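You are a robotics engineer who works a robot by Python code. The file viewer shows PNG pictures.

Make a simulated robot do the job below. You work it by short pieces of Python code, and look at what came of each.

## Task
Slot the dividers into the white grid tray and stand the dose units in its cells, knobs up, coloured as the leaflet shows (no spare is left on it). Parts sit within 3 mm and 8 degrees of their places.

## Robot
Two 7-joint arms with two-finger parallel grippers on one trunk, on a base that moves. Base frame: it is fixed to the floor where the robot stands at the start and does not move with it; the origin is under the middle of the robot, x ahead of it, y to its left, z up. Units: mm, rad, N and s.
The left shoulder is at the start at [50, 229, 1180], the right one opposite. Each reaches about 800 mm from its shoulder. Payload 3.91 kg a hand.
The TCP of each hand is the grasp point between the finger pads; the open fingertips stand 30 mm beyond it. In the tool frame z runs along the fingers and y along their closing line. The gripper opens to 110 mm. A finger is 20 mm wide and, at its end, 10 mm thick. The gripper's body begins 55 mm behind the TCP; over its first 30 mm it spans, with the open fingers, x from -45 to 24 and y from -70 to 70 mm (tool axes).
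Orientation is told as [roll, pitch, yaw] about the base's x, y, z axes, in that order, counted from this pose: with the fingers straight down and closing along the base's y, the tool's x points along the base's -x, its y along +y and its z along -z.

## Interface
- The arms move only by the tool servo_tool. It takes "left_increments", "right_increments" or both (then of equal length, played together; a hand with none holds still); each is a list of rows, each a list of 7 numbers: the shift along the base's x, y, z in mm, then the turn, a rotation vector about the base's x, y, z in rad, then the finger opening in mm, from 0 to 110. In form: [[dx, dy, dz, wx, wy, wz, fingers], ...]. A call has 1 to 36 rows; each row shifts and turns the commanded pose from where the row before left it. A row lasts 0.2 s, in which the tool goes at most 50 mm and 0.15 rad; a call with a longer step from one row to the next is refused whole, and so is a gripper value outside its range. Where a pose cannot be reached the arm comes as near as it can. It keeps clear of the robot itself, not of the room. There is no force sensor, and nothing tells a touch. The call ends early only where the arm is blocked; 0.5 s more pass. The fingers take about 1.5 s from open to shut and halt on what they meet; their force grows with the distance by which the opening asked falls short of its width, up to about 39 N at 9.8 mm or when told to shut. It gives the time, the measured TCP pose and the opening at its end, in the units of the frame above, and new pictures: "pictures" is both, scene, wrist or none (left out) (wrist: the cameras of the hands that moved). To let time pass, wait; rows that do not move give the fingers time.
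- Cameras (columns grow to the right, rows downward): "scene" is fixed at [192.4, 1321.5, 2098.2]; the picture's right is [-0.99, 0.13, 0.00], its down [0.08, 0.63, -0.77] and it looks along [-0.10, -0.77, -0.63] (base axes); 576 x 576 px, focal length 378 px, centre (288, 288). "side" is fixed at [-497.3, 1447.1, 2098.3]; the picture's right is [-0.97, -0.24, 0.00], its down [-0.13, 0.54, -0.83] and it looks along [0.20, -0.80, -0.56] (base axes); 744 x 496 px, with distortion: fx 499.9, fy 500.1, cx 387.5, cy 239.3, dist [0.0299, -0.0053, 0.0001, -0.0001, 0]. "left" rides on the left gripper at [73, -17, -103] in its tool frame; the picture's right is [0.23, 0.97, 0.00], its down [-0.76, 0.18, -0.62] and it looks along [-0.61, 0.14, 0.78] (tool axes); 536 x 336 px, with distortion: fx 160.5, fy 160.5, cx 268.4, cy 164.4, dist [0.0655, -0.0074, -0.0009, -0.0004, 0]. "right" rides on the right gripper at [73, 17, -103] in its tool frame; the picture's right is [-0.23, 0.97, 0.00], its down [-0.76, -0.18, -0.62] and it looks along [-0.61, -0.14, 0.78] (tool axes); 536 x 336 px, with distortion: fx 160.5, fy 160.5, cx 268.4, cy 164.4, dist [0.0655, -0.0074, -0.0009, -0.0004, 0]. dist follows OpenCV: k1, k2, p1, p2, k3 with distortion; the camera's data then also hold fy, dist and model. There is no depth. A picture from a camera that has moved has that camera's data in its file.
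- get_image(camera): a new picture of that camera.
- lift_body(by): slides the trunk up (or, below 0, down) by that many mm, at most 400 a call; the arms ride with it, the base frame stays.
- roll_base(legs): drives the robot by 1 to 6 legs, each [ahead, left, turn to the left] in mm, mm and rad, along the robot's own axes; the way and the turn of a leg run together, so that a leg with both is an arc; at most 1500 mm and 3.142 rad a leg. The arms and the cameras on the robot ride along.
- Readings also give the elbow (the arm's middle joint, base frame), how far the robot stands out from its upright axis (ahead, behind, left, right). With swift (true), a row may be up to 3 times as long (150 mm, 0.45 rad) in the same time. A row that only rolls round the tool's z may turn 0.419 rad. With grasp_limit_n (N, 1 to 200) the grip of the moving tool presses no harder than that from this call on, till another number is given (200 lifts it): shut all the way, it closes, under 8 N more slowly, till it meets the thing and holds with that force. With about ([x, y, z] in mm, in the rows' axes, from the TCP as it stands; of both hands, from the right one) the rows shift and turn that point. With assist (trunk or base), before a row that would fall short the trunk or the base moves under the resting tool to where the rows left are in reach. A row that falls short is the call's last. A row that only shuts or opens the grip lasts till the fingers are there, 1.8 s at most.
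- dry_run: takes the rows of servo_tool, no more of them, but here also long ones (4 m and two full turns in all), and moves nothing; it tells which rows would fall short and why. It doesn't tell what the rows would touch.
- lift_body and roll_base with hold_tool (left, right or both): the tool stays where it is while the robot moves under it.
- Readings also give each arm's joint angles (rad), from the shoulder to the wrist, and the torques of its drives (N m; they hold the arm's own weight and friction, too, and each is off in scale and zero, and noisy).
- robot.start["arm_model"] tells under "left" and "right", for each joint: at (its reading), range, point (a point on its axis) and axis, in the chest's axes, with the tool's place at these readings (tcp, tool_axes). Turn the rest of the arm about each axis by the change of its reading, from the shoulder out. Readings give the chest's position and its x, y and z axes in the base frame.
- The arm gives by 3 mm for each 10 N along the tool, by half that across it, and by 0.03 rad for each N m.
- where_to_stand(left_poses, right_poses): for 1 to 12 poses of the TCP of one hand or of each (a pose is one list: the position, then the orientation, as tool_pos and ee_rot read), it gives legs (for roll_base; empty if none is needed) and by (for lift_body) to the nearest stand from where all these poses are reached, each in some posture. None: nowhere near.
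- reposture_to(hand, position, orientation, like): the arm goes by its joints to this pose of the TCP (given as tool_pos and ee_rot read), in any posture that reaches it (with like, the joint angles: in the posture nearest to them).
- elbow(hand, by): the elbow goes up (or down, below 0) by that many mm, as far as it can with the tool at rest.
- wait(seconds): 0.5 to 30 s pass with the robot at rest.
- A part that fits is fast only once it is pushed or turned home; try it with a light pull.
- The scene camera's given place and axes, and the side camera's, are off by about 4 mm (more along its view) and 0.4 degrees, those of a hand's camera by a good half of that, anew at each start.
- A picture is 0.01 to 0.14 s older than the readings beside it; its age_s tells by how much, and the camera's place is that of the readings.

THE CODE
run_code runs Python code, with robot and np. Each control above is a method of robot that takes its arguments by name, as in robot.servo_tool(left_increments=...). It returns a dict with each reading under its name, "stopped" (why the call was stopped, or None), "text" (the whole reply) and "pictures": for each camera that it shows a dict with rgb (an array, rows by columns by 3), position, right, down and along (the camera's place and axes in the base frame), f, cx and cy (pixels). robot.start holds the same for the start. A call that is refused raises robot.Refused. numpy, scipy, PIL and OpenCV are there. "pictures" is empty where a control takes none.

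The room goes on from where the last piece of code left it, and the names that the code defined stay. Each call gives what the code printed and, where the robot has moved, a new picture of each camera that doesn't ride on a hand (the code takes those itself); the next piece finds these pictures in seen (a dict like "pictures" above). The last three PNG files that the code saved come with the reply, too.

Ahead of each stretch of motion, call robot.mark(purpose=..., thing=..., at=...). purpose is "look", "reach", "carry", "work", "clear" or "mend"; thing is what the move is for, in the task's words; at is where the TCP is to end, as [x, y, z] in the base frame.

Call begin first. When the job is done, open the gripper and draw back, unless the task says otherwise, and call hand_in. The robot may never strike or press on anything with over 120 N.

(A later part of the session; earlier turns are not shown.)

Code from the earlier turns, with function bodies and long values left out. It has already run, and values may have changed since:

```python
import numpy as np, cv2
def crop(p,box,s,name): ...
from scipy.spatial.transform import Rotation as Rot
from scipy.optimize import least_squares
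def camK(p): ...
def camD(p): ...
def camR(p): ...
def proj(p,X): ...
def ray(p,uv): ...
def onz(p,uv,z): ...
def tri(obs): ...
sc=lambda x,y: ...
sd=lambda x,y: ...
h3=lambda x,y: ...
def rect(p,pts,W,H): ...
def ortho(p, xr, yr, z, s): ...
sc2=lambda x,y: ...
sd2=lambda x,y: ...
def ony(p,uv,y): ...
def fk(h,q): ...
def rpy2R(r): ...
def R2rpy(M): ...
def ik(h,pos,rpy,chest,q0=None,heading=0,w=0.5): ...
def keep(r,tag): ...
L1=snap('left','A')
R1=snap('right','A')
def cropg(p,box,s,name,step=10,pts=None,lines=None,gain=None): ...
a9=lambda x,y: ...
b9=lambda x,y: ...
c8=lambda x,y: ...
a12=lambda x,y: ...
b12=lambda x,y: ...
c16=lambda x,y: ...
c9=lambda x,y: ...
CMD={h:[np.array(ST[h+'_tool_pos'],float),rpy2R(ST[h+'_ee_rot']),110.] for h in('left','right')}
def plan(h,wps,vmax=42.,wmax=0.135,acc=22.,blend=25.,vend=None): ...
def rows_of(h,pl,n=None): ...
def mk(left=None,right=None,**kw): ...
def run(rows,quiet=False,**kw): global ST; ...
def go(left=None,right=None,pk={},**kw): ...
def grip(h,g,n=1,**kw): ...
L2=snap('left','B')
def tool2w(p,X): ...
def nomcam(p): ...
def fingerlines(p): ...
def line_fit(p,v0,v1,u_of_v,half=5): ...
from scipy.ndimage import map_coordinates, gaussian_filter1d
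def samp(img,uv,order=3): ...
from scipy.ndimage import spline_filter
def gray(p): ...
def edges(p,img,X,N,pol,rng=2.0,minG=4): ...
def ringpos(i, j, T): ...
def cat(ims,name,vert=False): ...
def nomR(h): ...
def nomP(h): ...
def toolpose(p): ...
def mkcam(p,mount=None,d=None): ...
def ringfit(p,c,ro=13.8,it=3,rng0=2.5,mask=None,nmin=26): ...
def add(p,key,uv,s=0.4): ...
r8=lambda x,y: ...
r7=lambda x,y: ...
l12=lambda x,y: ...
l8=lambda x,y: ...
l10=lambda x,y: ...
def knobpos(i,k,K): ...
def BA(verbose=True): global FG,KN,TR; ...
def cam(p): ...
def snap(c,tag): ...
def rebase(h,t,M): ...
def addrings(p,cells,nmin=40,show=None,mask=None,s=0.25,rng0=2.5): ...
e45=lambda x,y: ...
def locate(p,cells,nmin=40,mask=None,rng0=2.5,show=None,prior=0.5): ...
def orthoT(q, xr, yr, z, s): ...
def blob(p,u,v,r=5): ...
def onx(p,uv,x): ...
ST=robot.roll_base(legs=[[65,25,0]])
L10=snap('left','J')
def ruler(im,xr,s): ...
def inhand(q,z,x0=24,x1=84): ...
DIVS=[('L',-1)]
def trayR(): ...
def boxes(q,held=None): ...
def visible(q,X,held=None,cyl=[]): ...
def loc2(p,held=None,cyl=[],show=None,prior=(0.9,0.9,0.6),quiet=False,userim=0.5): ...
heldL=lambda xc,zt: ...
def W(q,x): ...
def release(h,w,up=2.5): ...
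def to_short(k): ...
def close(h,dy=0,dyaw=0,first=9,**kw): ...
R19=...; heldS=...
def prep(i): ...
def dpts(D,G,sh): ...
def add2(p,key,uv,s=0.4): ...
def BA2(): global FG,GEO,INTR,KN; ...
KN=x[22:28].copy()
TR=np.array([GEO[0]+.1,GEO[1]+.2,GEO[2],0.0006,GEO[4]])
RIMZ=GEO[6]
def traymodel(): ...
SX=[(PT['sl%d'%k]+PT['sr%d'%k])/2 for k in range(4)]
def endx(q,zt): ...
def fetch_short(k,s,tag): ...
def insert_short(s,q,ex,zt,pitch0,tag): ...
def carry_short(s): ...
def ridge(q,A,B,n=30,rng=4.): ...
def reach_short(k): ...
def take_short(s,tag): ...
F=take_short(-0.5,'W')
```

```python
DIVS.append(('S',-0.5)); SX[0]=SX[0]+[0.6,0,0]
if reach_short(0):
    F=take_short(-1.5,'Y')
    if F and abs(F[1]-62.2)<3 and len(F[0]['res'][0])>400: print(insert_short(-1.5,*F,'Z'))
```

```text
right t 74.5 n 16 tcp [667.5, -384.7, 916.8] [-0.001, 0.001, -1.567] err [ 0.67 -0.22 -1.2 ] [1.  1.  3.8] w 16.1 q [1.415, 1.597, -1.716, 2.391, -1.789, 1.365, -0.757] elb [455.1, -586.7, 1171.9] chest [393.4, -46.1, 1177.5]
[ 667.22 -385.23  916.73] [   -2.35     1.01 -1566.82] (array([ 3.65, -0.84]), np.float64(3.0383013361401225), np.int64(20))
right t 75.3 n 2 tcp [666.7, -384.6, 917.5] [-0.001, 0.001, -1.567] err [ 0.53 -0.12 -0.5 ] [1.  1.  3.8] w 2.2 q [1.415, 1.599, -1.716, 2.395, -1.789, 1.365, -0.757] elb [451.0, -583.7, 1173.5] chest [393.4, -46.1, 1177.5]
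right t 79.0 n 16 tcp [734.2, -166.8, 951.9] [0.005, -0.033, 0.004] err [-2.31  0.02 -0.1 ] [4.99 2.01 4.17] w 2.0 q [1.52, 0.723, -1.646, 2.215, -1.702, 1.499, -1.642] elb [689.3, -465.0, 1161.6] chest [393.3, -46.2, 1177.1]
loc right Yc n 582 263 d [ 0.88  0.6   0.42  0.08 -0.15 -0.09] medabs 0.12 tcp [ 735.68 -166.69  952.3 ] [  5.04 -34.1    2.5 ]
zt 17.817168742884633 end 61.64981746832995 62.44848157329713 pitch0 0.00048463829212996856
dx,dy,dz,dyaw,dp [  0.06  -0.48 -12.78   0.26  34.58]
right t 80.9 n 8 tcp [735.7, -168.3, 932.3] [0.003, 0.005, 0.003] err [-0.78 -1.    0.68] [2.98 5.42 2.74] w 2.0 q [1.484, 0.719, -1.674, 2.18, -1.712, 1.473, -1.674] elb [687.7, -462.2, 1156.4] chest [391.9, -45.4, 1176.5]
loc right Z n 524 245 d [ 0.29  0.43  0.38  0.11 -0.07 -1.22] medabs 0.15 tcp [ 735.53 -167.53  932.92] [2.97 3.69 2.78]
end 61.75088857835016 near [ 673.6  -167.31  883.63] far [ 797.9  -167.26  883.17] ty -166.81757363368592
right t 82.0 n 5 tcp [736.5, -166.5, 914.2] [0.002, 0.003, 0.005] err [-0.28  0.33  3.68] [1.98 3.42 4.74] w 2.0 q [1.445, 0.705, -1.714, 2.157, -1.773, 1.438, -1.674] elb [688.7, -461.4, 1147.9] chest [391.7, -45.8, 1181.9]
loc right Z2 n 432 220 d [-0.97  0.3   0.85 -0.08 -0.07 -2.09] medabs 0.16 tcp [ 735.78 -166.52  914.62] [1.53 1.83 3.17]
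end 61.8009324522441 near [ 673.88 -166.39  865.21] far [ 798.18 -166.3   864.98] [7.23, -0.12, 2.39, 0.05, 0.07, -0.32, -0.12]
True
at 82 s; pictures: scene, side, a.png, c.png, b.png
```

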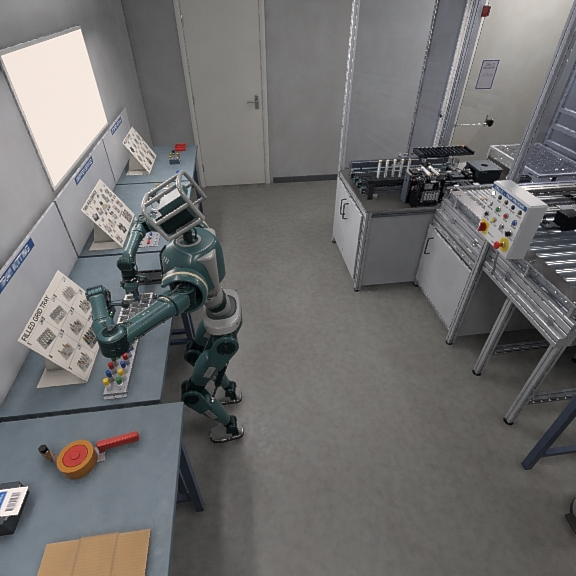

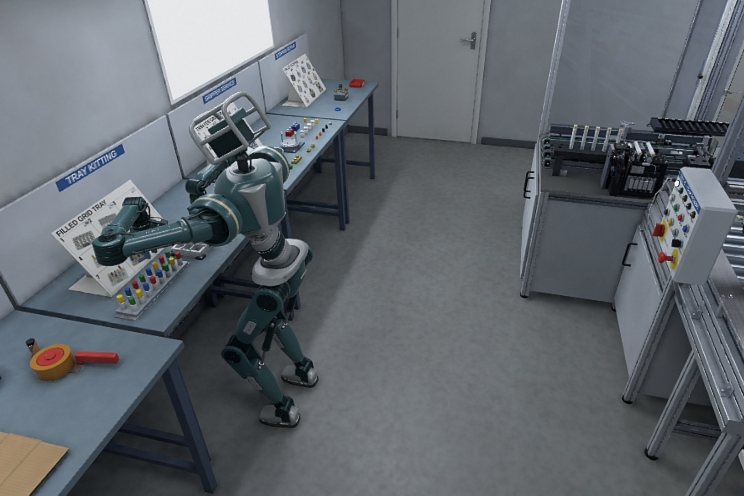

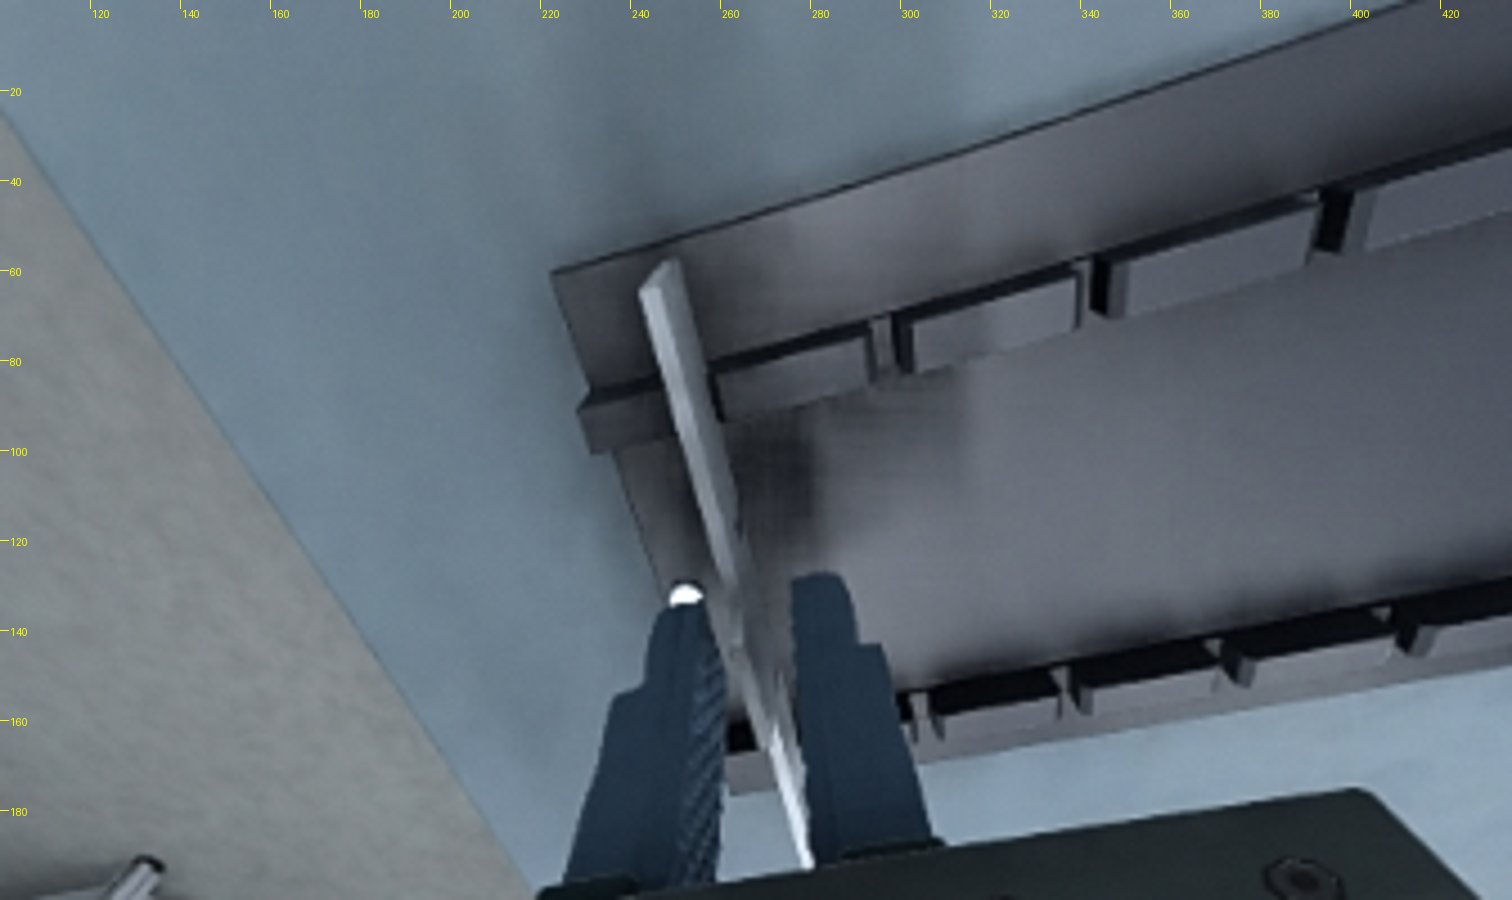

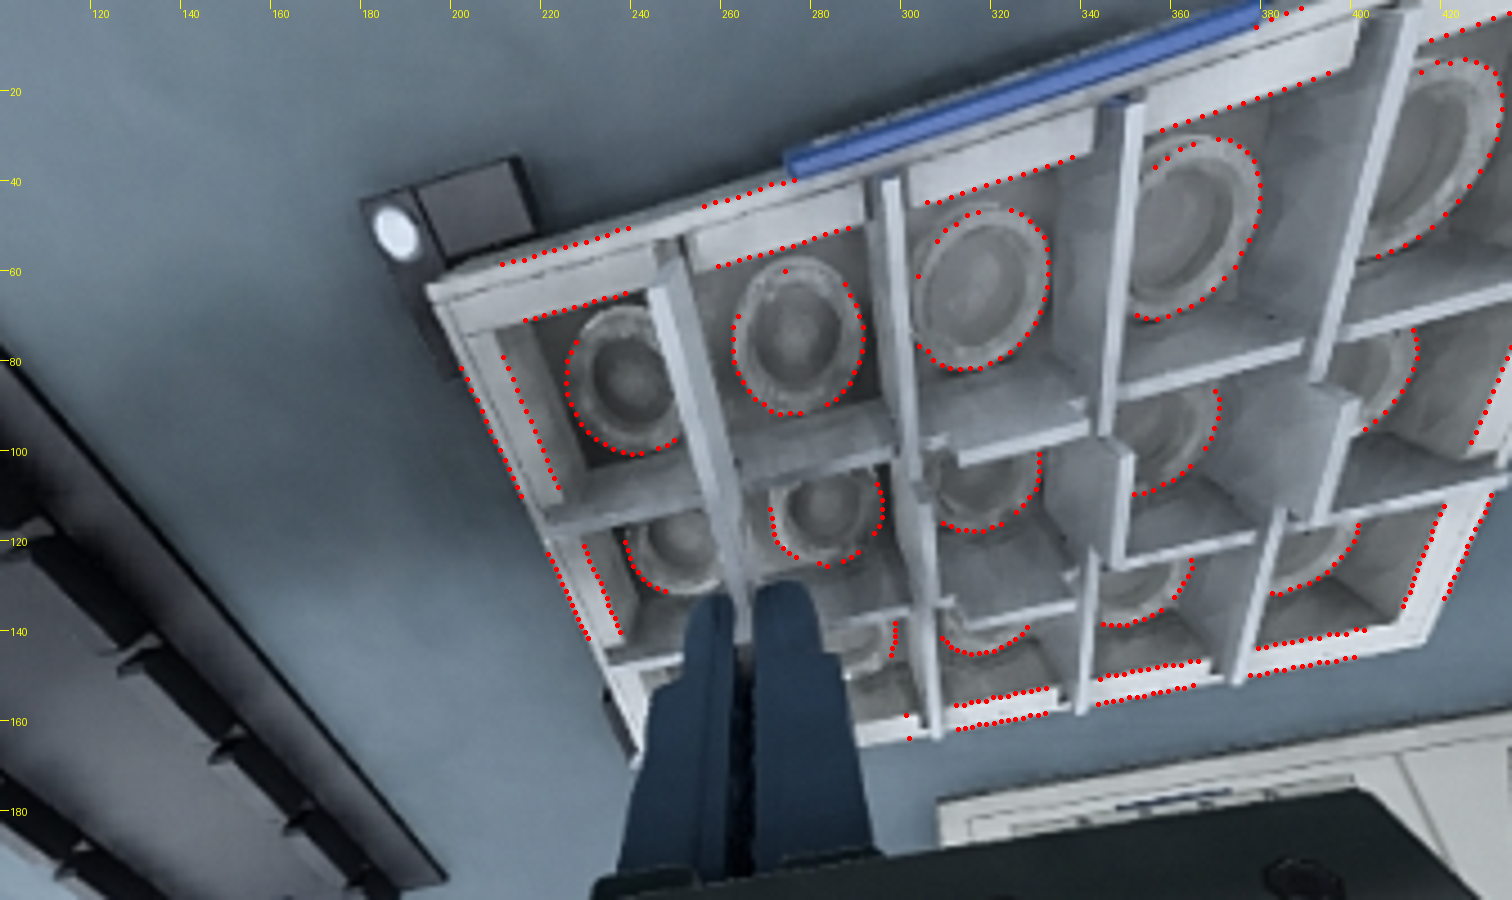

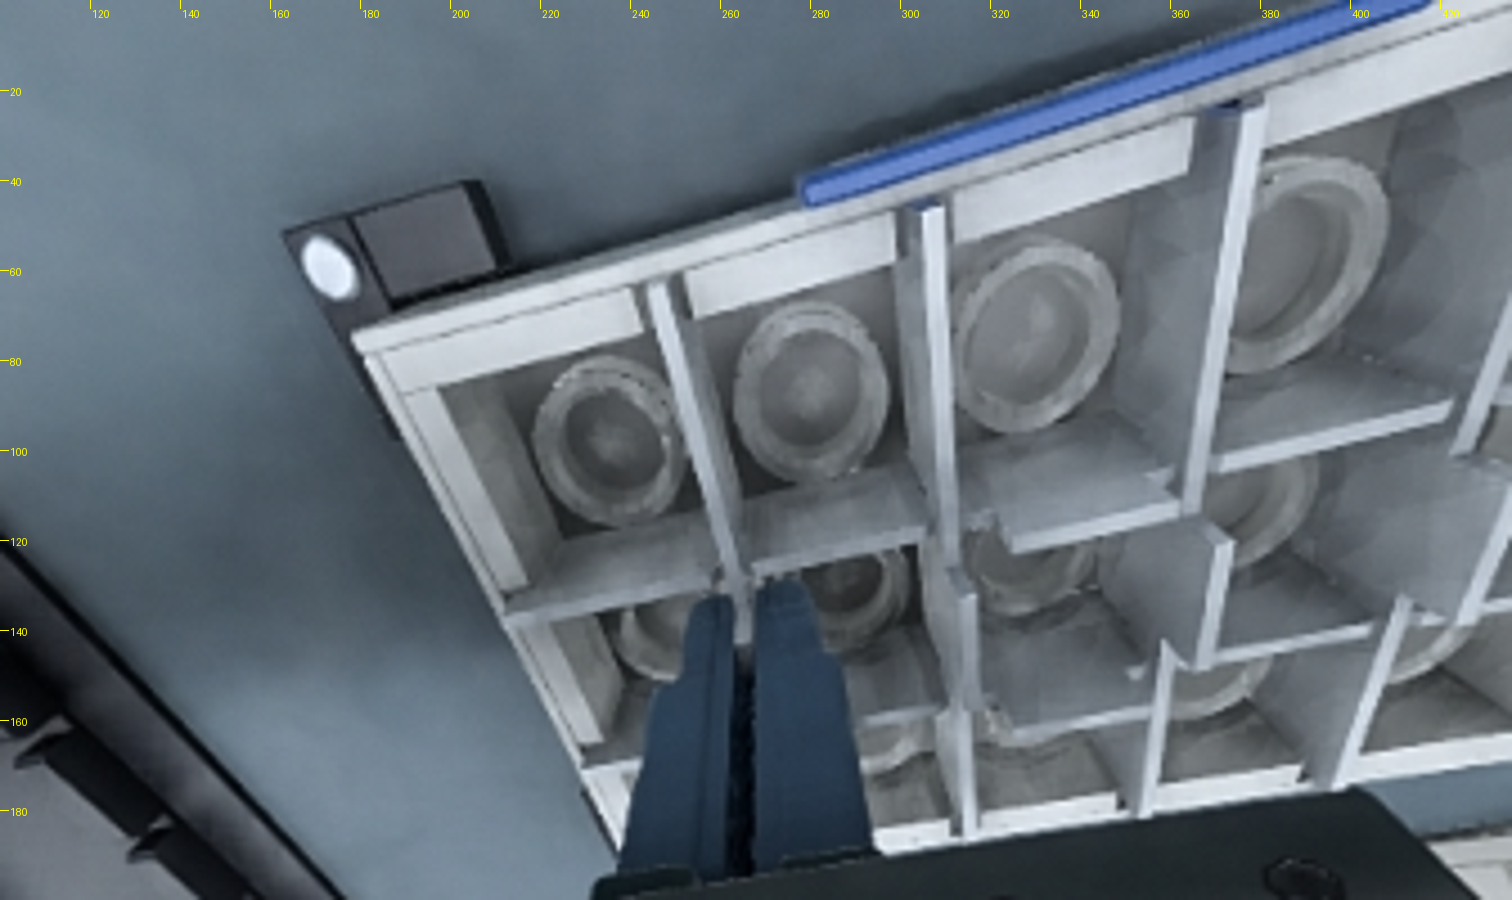

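```python
DIVS.append(('S',-1.5))
L20=snap('left','AA')
COL=[list('RYGBRBYG'),list('GRYBGRBY')]
def chroma(p,c):
    src=p.get('src',p); k='ch'+c
    if k not in src:
        r,g,b=[src['rgb'][...,i].astype(float) for i in range(3)]; s=(r+g+b)/3+25
        v={'R':(r-(g+b)/2),'Y':((r+g)/2-b)*0.8,'G':(g-(r+b)/2)*1.8,'B':(b-(r+g)/2)*1.3}[c]
        src[k]=spline_filter(v,3)
    return src[k]
def silh(q,top,ax,r,H,rr=1.2):
    """outline points and normals of a knob: top centre, axis (up), radius, height"""
    ax=np.array(ax,float); o=q['position']-top; e1=o-ax*(o@ax); D=np.linalg.norm(e1); e1/=D; e2=np.cross(ax,e1); ph=np.arccos(min(r/D,1)); X=[];N=[];K=[]
    for s in(-1,1):
        n=np.cos(ph)*e1+s*np.sin(ph)*e2
        for h in np.linspace(2.5,H-2,10): X.append(top-h*ax+r*n);N.append(n);K.append(0)
    for t in np.linspace(ph+.15,2*np.pi-ph-.15,22):
        n=np.cos(t)*e1+np.sin(t)*e2; c=top-rr*ax+(r-rr)*n; v=q['position']-c; m=n*(v@ax)-ax*(v@n); m/=np.linalg.norm(m); X.append(c+rr*m);N.append(n);K.append(1)
    for t in np.linspace(-ph+.3,ph-.3,12):
        n=np.cos(t)*e1+np.sin(t)*e2; X.append(top-H*ax+r*n);N.append(n);K.append(2)
    return np.array(X),np.array(N),np.array(K)
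def knob_edges(q,c,top,ax,r,H,rng,vis=None):
    X,N,K=silh(q,top,ax,r,H); uv=proj(q,X); T=np.where((K==0)[:,None],np.array(ax,float),np.cross(N,ax)); t2=proj(q,X+.1*T)-uv; t2/=np.linalg.norm(t2,axis=1)[:,None]; n=np.c_[-t2[:,1],t2[:,0]]
    n*=np.sign(((proj(q,X+.1*N)-uv)*n).sum(1))[:,None]
    img=chroma(q,c); s=np.arange(-rng-.5,rng+.51,0.1); U=uv[:,None,:]+s[None,:,None]*n[:,None,:]; I=samp(img,U.reshape(-1,2)).reshape(len(uv),-1)
    G=gaussian_filter1d(-np.gradient(I,0.1,axis=1),4,axis=1); k=G[:,5:-5].argmax(1)+5; g=G[np.arange(len(k)),k]
    ok=(k>5)&(k<len(s)-6)&(g>8)&(uv[:,0]>3)&(uv[:,0]<533)&(uv[:,1]>3)
    if vis is not None: ok&=vis(X+1.5*N)&vis(X)
    return uv+s[k][:,None]*n,n,ok,K
KP={(i,k):knobpos(i,k,KN) for i in range(2) for k in range(8)}; KR,KH=9.2,24.
def others(key): return [(v[0],v[1],880,v[2]+1,10.8) for kk,v in KP.items() if kk!=key]
views=[cam(L1),cam(L2),cam(L10),cam(R1),cam(R19)]
for it,rng in enumerate((3.5,2,1.5)):
    E_=[]
    for vi,q in enumerate(views):
        for key,top in KP.items():
            cz=(top-q['position'])@camR(q).T
            if cz[2]<20 or np.hypot(cz[0],cz[1])>1.9*cz[2]: continue
            a,n,ok,K=knob_edges(q,COL[key[0]][key[1]],top,[0,0,1],KR,KH,rng,vis=lambda X:visible(q,X,cyl=others(key)))
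            if ok.sum()>12: E_.append((vi,key,a,n,ok))
    keys=list(KP)
    def f(x):
        out=[x[35:]/0.35]
        for vi,key,a,n,ok in E_:
            j=keys.index(key); top=np.r_[x[2*j:2*j+2],x[32]]+x[35+3*vi:38+3*vi]; X,_,_=silh(views[vi],top,[0,0,1],x[33],x[34]); out.append((((proj(views[vi],X)-a)*n).sum(1))[ok]/.6)
        return np.concatenate(out)
    r=least_squares(f,np.r_[np.concatenate([KP[k][:2] for k in keys]),KP[0,0][2],KR,KH,np.zeros(15)],loss='soft_l1',max_nfev=8); x=r.x
    for j,k in enumerate(keys): KP[k]=np.r_[x[2*j:2*j+2],x[32]]
    KR,KH=x[33:35]; print(x[32:],np.median(np.abs(r.fun))*.6,len(E_))
print(np.array([KP[k] for k in keys]))
q=views[2]; cropg(q,(160,10,490,170),4.5,'a.png',step=20,pts=np.vstack([a[ok] for vi,key,a,n,ok in E_ if vi==2]))
cropg(L2,(40,0,220,180),8,'b.png',step=20)
```

```text
[934.79   8.7   25.53   0.79   0.19   0.04  -0.59  -0.17  -0.38   0.05   0.07  -0.15   0.38   0.21  -0.01  -0.84  -0.57   0.16] 0.199901070438256 51
[934.78   8.75  25.73   0.69   0.19  -0.02  -0.48  -0.16  -0.56   0.02   0.11  -0.08   0.39   0.16   0.2   -0.69  -0.41   0.28] 0.17620156580082938 51
[934.79   8.75  25.7    0.61   0.15   0.02  -0.53  -0.19  -0.48   0.02   0.13  -0.1    0.41   0.17   0.18  -0.57  -0.34   0.24] 0.16668782029793472 50
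[[713.4   69.26 934.79]
 [713.45 109.21 934.79]
 [713.39 149.28 934.79]
 [713.34 189.37 934.79]
 [713.33 229.42 934.79]
 [713.48 269.24 934.79]
 [713.35 309.11 934.79]
 [713.35 349.06 934.79]
 [759.3   69.37 934.79]
 [759.39 109.33 934.79]
 [759.46 149.31 934.79]
 [759.39 189.3  934.79]
 [759.47 229.13 934.79]
 [759.33 269.19 934.79]
 [759.23 309.09 934.79]
 [759.34 348.94 934.79]]
at 82 s; pictures: a.png, b.png
```

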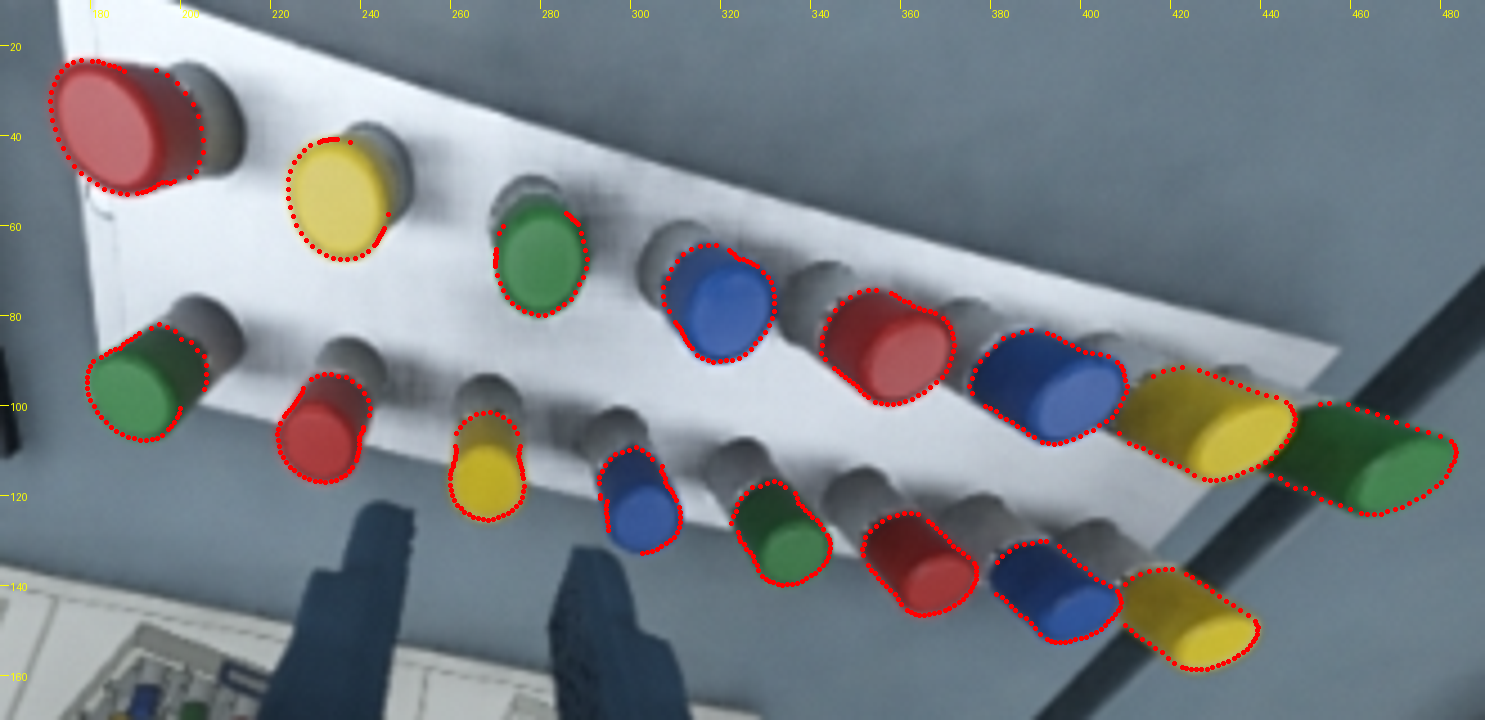

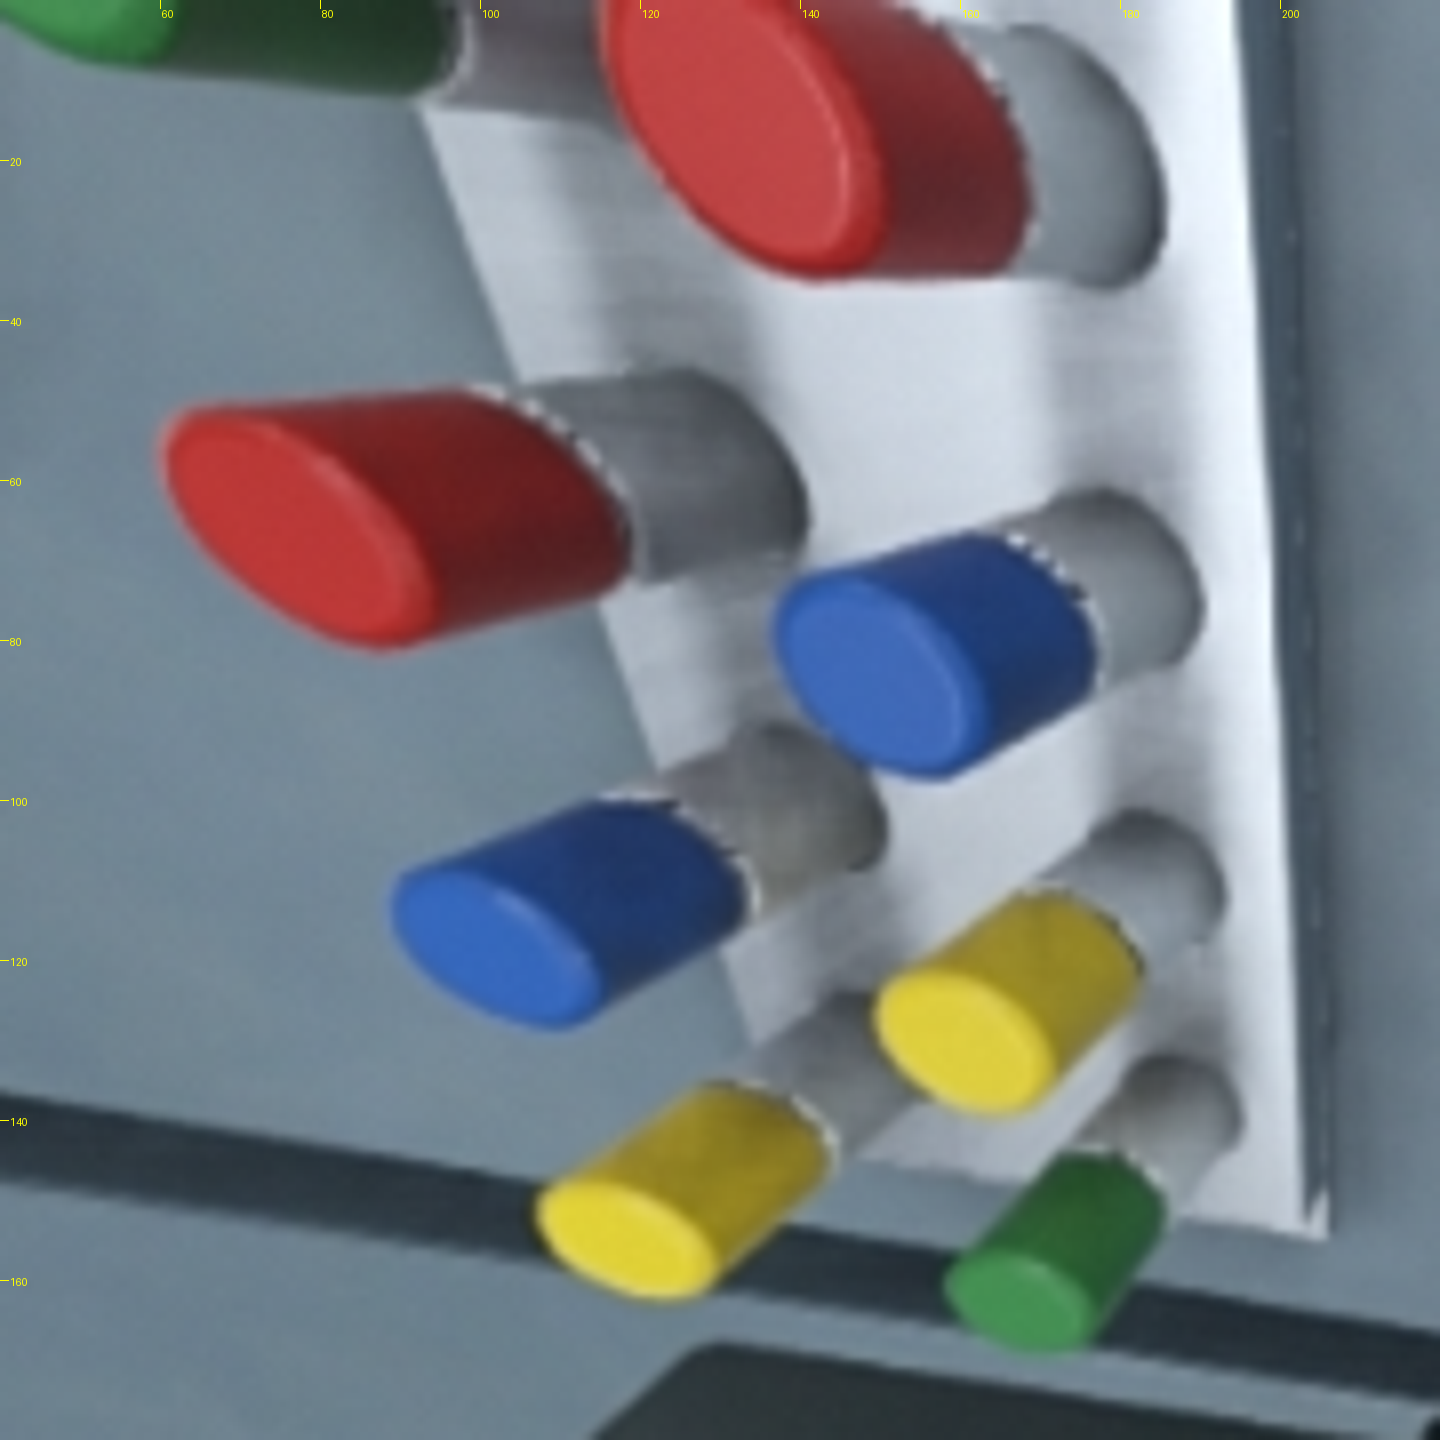

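```python
for (i,k) in KP: KP[i,k]=np.array([713.4+46*i,69.28+39.97*k,934.8])
print(L20['tcp'],cam(L20)['tcp'],cam(L20)['rpy'],CMD['left'][0],R2rpy(CMD['left'][1]))
CMD['left'][0]=CMD['left'][0]+[1.7,0,0]; CMD['left'][1]=Rot.from_euler('z',0.0048).as_matrix()@CMD['left'][1]
GZ=947.5
def knobfit(q,c,top0,ax=(0,0,1),vis=None,freez=False,show=None,rngs=(4.5,2.5,1.5)):
    top=np.array(top0,float)
    for rng in rngs:
        a,n,ok,K=knob_edges(q,c,top,ax,KR,KH,rng,vis=vis)
        if ok.sum()<8: return None,ok.sum(),9
        r=least_squares(lambda x:np.r_[(((proj(q,silh(q,x,ax,KR,KH)[0])-a)*n).sum(1))[ok]/.5,(x[2]-top0[2])/(2. if freez else .4)],top,loss='soft_l1'); top=r.x
    if show is not None: show.append(a[ok])
    return top,int(ok.sum()),float(np.median(np.abs(r.fun))*.5)
p=CMD['right'][0]
robot.mark(purpose='clear',thing='short divider',at=[745,-375,1050]); release('right',14)
rows=mk(right=[dict(p=[p[0],p[1],1000],g=16,b=45),dict(p=[745,-375,1050],rpy=[0,0,0.35],g=20)],left=[dict(p=[759.4,149.2,985],rpy=[0,0,0],g=29,b=5),dict(p=[759.4,149.2,GZ],g=28,v=20)])
d=robot.dry_run(**rows)['text'];print(d)
if 'every row' in d:
    robot.mark(purpose='reach',thing='yellow dose unit',at=[759.4,149.2,GZ]); run(rows)
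    La=snap('left','u0a'); Ra=snap('right','u0a'); q=cam(La); sh_=[]
    top,n,e=knobfit(q,'Y',KP[1,2],vis=lambda X:visible(q,X,cyl=others((1,2))),show=sh_); print(top,n,e,'in tool',(top-q['tcp'])@q['M'])
    cropg(La,(180,60,356,200),8,'a.png',pts=sh_[0]); cropg(Ra,(200,0,536,200),4.5,'b.png',step=20)
```

```text
[ 761.1  150.6 1000.9] [ 761.35  149.27 1001.32] [ 0.   -0.    0.01] [ 759.4  149.  1000. ] [0. 0. 0.]
every row is in reach
left t 85.5 n 9 tcp [759.4, 149.9, 947.3] [0.0, 0.001, -0.004] err [ 0.   0.7 -0.2] [ 0.  1. -4.] w 28.2 q [1.593, 0.941, -1.756, 2.162, -1.655, 1.426, -1.918] elb [643.5, 422.3, 1181.9] chest [392.7, -45.6, 1181.5]
right t 85.5 n 9 tcp [743.8, -373.3, 1048.3] [-0.002, -0.001, 0.352] err [-1.2  1.7 -1.7] [-1.53 -1.63  2.  ] w 20.2 q [1.639, 1.363, -1.44, 2.161, -1.449, 1.726, -2.686] elb [524.2, -574.3, 1190.1] chest [392.7, -45.6, 1181.5]
[759.01 150.11 933.76] 54 0.11541429725073345 in tool [ 0.58  0.33 13.42]
at 85 s; pictures: scene, side, a.png, b.png
```

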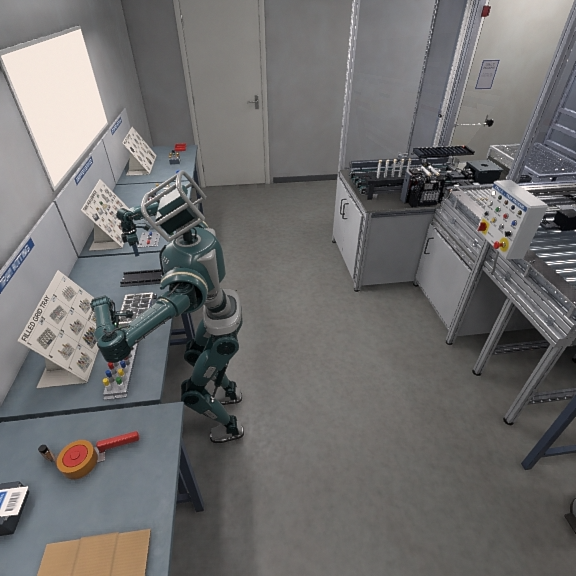

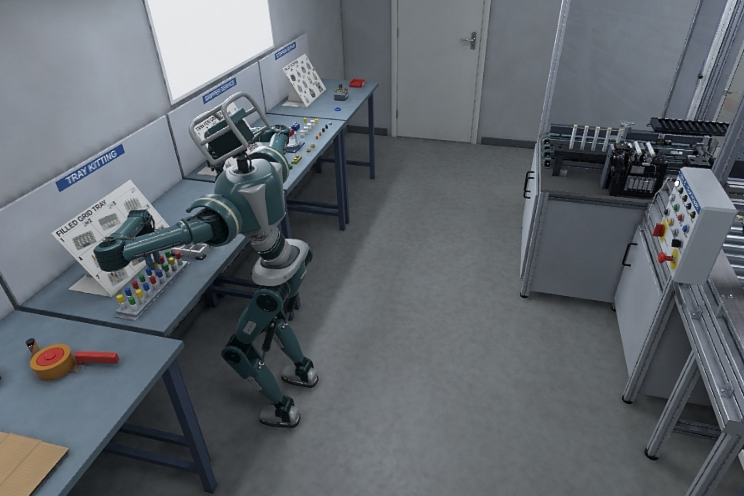

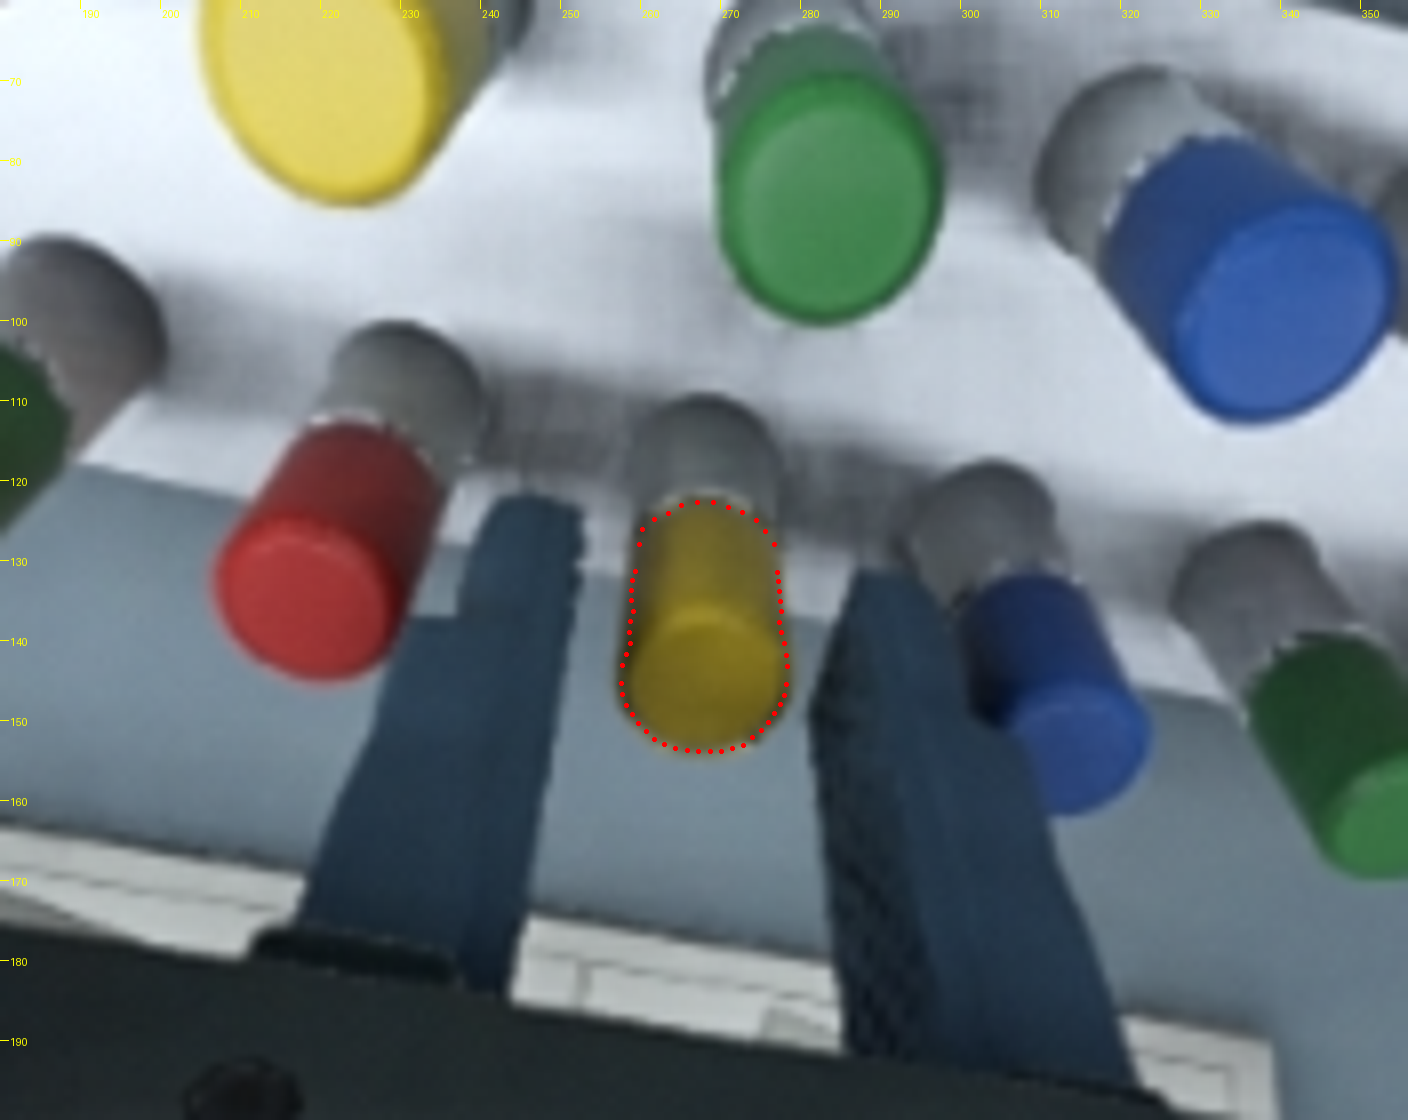

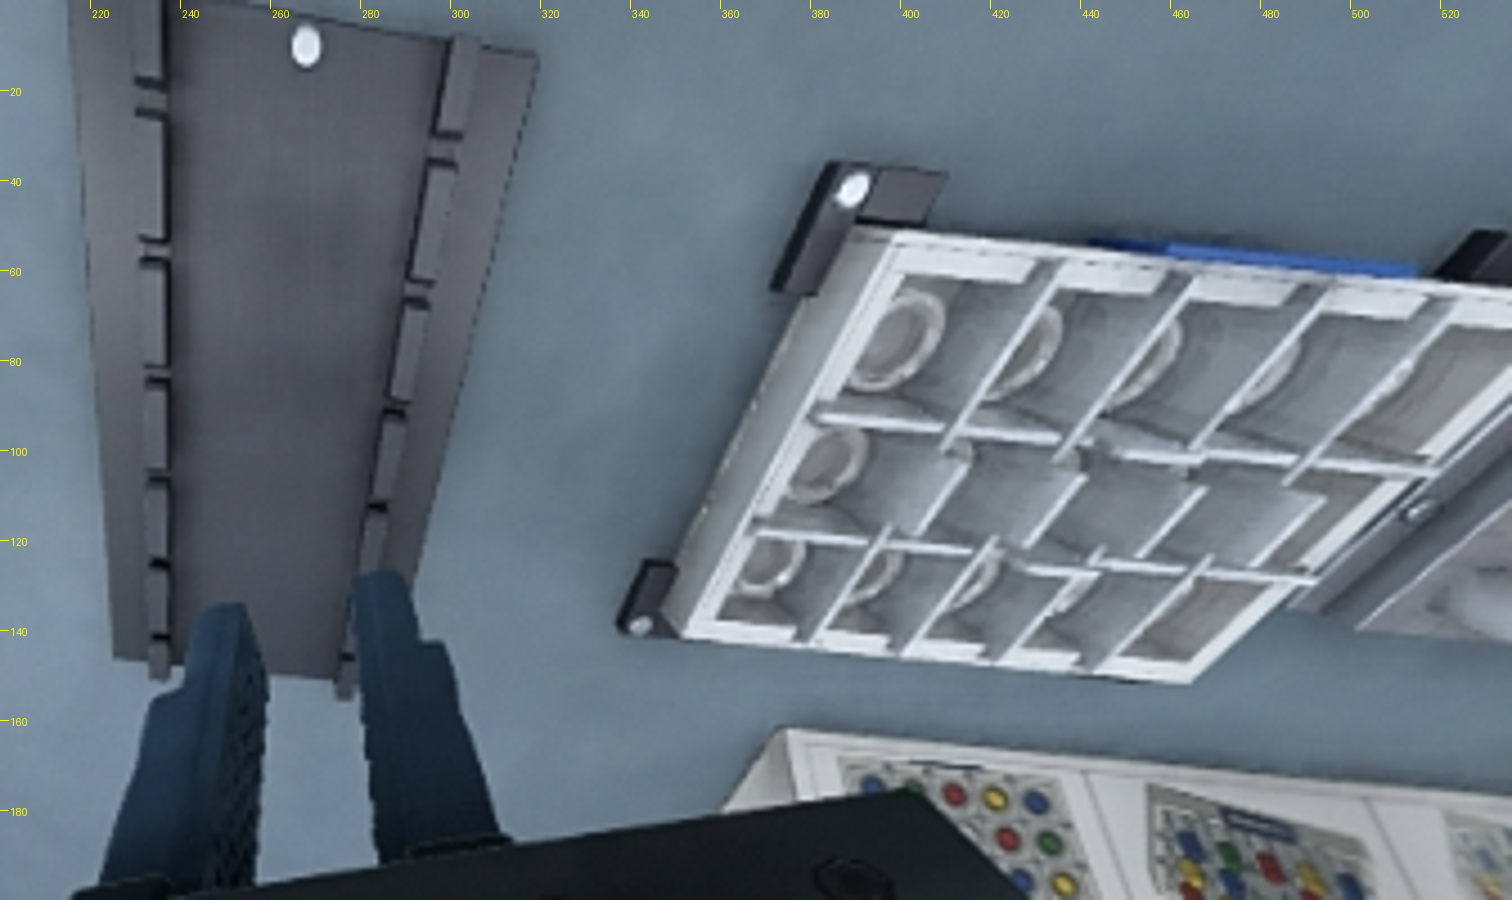

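```python
def grip_unit(tl):
    dv_=CMD['left'][1]@[np.clip(tl[0],-2,2)*.8,np.clip(tl[1],-2,2)*.8,0]
    if np.linalg.norm(dv_)<0.7: rows=[[0,0,0,0,0,0,9]]
    else: rows=[[float(dv_[0]),float(dv_[1]),0,0,0,0,22],[0,0,0,0,0,0,9]]
    return run({'left_increments':rows})
def carry_unit(cell,hz,off=(0,0)):
    p=CMD['left'][0]; t=ringpos(*cell,TR)[:2]+off
    return mk(left=[dict(p=[p[0],p[1],1040],v=28,b=28),dict(p=[t[0],t[1],1040],rpy=[0,0,0],v=46,b=28),dict(p=[t[0],t[1],hz],v=26)])
grip_unit([0.58,0.33])
Lb=snap('left','u0b')
rows=carry_unit((2,1),968,(0.5,0)); d=robot.dry_run(**rows)['text'];print(d)
if 'every row' in d and 14<ST['left_grip_width']<19:
    robot.mark(purpose='carry',thing='yellow dose unit',at=[*ringpos(2,1,TR)[:2],946]); run(rows)
    Lc=snap('left','u0c'); Rc=snap('right','u0c')
    heldU=[([0,0,48],[11.5,11.5,40])]
    qc=loc2(Lc,held=heldU,show=((100,0,436,200),4.5,'c.png'))
    cat([cropg(Lb,(235,80,305,170),10,None),cropg(Lc,(235,80,305,170),10,None)],'a.png'); cropg(Rc,(340,60,536,200),7,'b.png',step=20)
```

```text
left t 86.0 n 1 tcp [759.4, 149.9, 947.4] [0.0, 0.001, -0.004] err [ 0.   0.7 -0.1] [ 0.  1. -4.] w 16.9 q [1.593, 0.941, -1.756, 2.162, -1.655, 1.426, -1.918] elb [643.5, 422.3, 1181.9] chest [392.7, -45.6, 1181.5]
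every row is in reach
left t 89.1 n 13 tcp [777.0, -148.1, 969.8] [0.0, -0.001, -0.004] err [ 2.1  -0.24  1.8 ] [-0. -1. -4.] w 16.9 q [1.63, -0.042, -1.703, 1.522, -1.506, 1.44, -1.59] elb [750.7, 151.0, 1196.2] chest [392.7, -45.6, 1181.6]
loc left u0c n 634 345 d [-1.45  1.26  0.07  0.12  0.02 -1.56] medabs 0.11 tcp [ 775.25 -146.56  969.62] [-0.58 -1.34 -5.24]
at 89 s; pictures: scene, side, c.png, a.png, b.png
```

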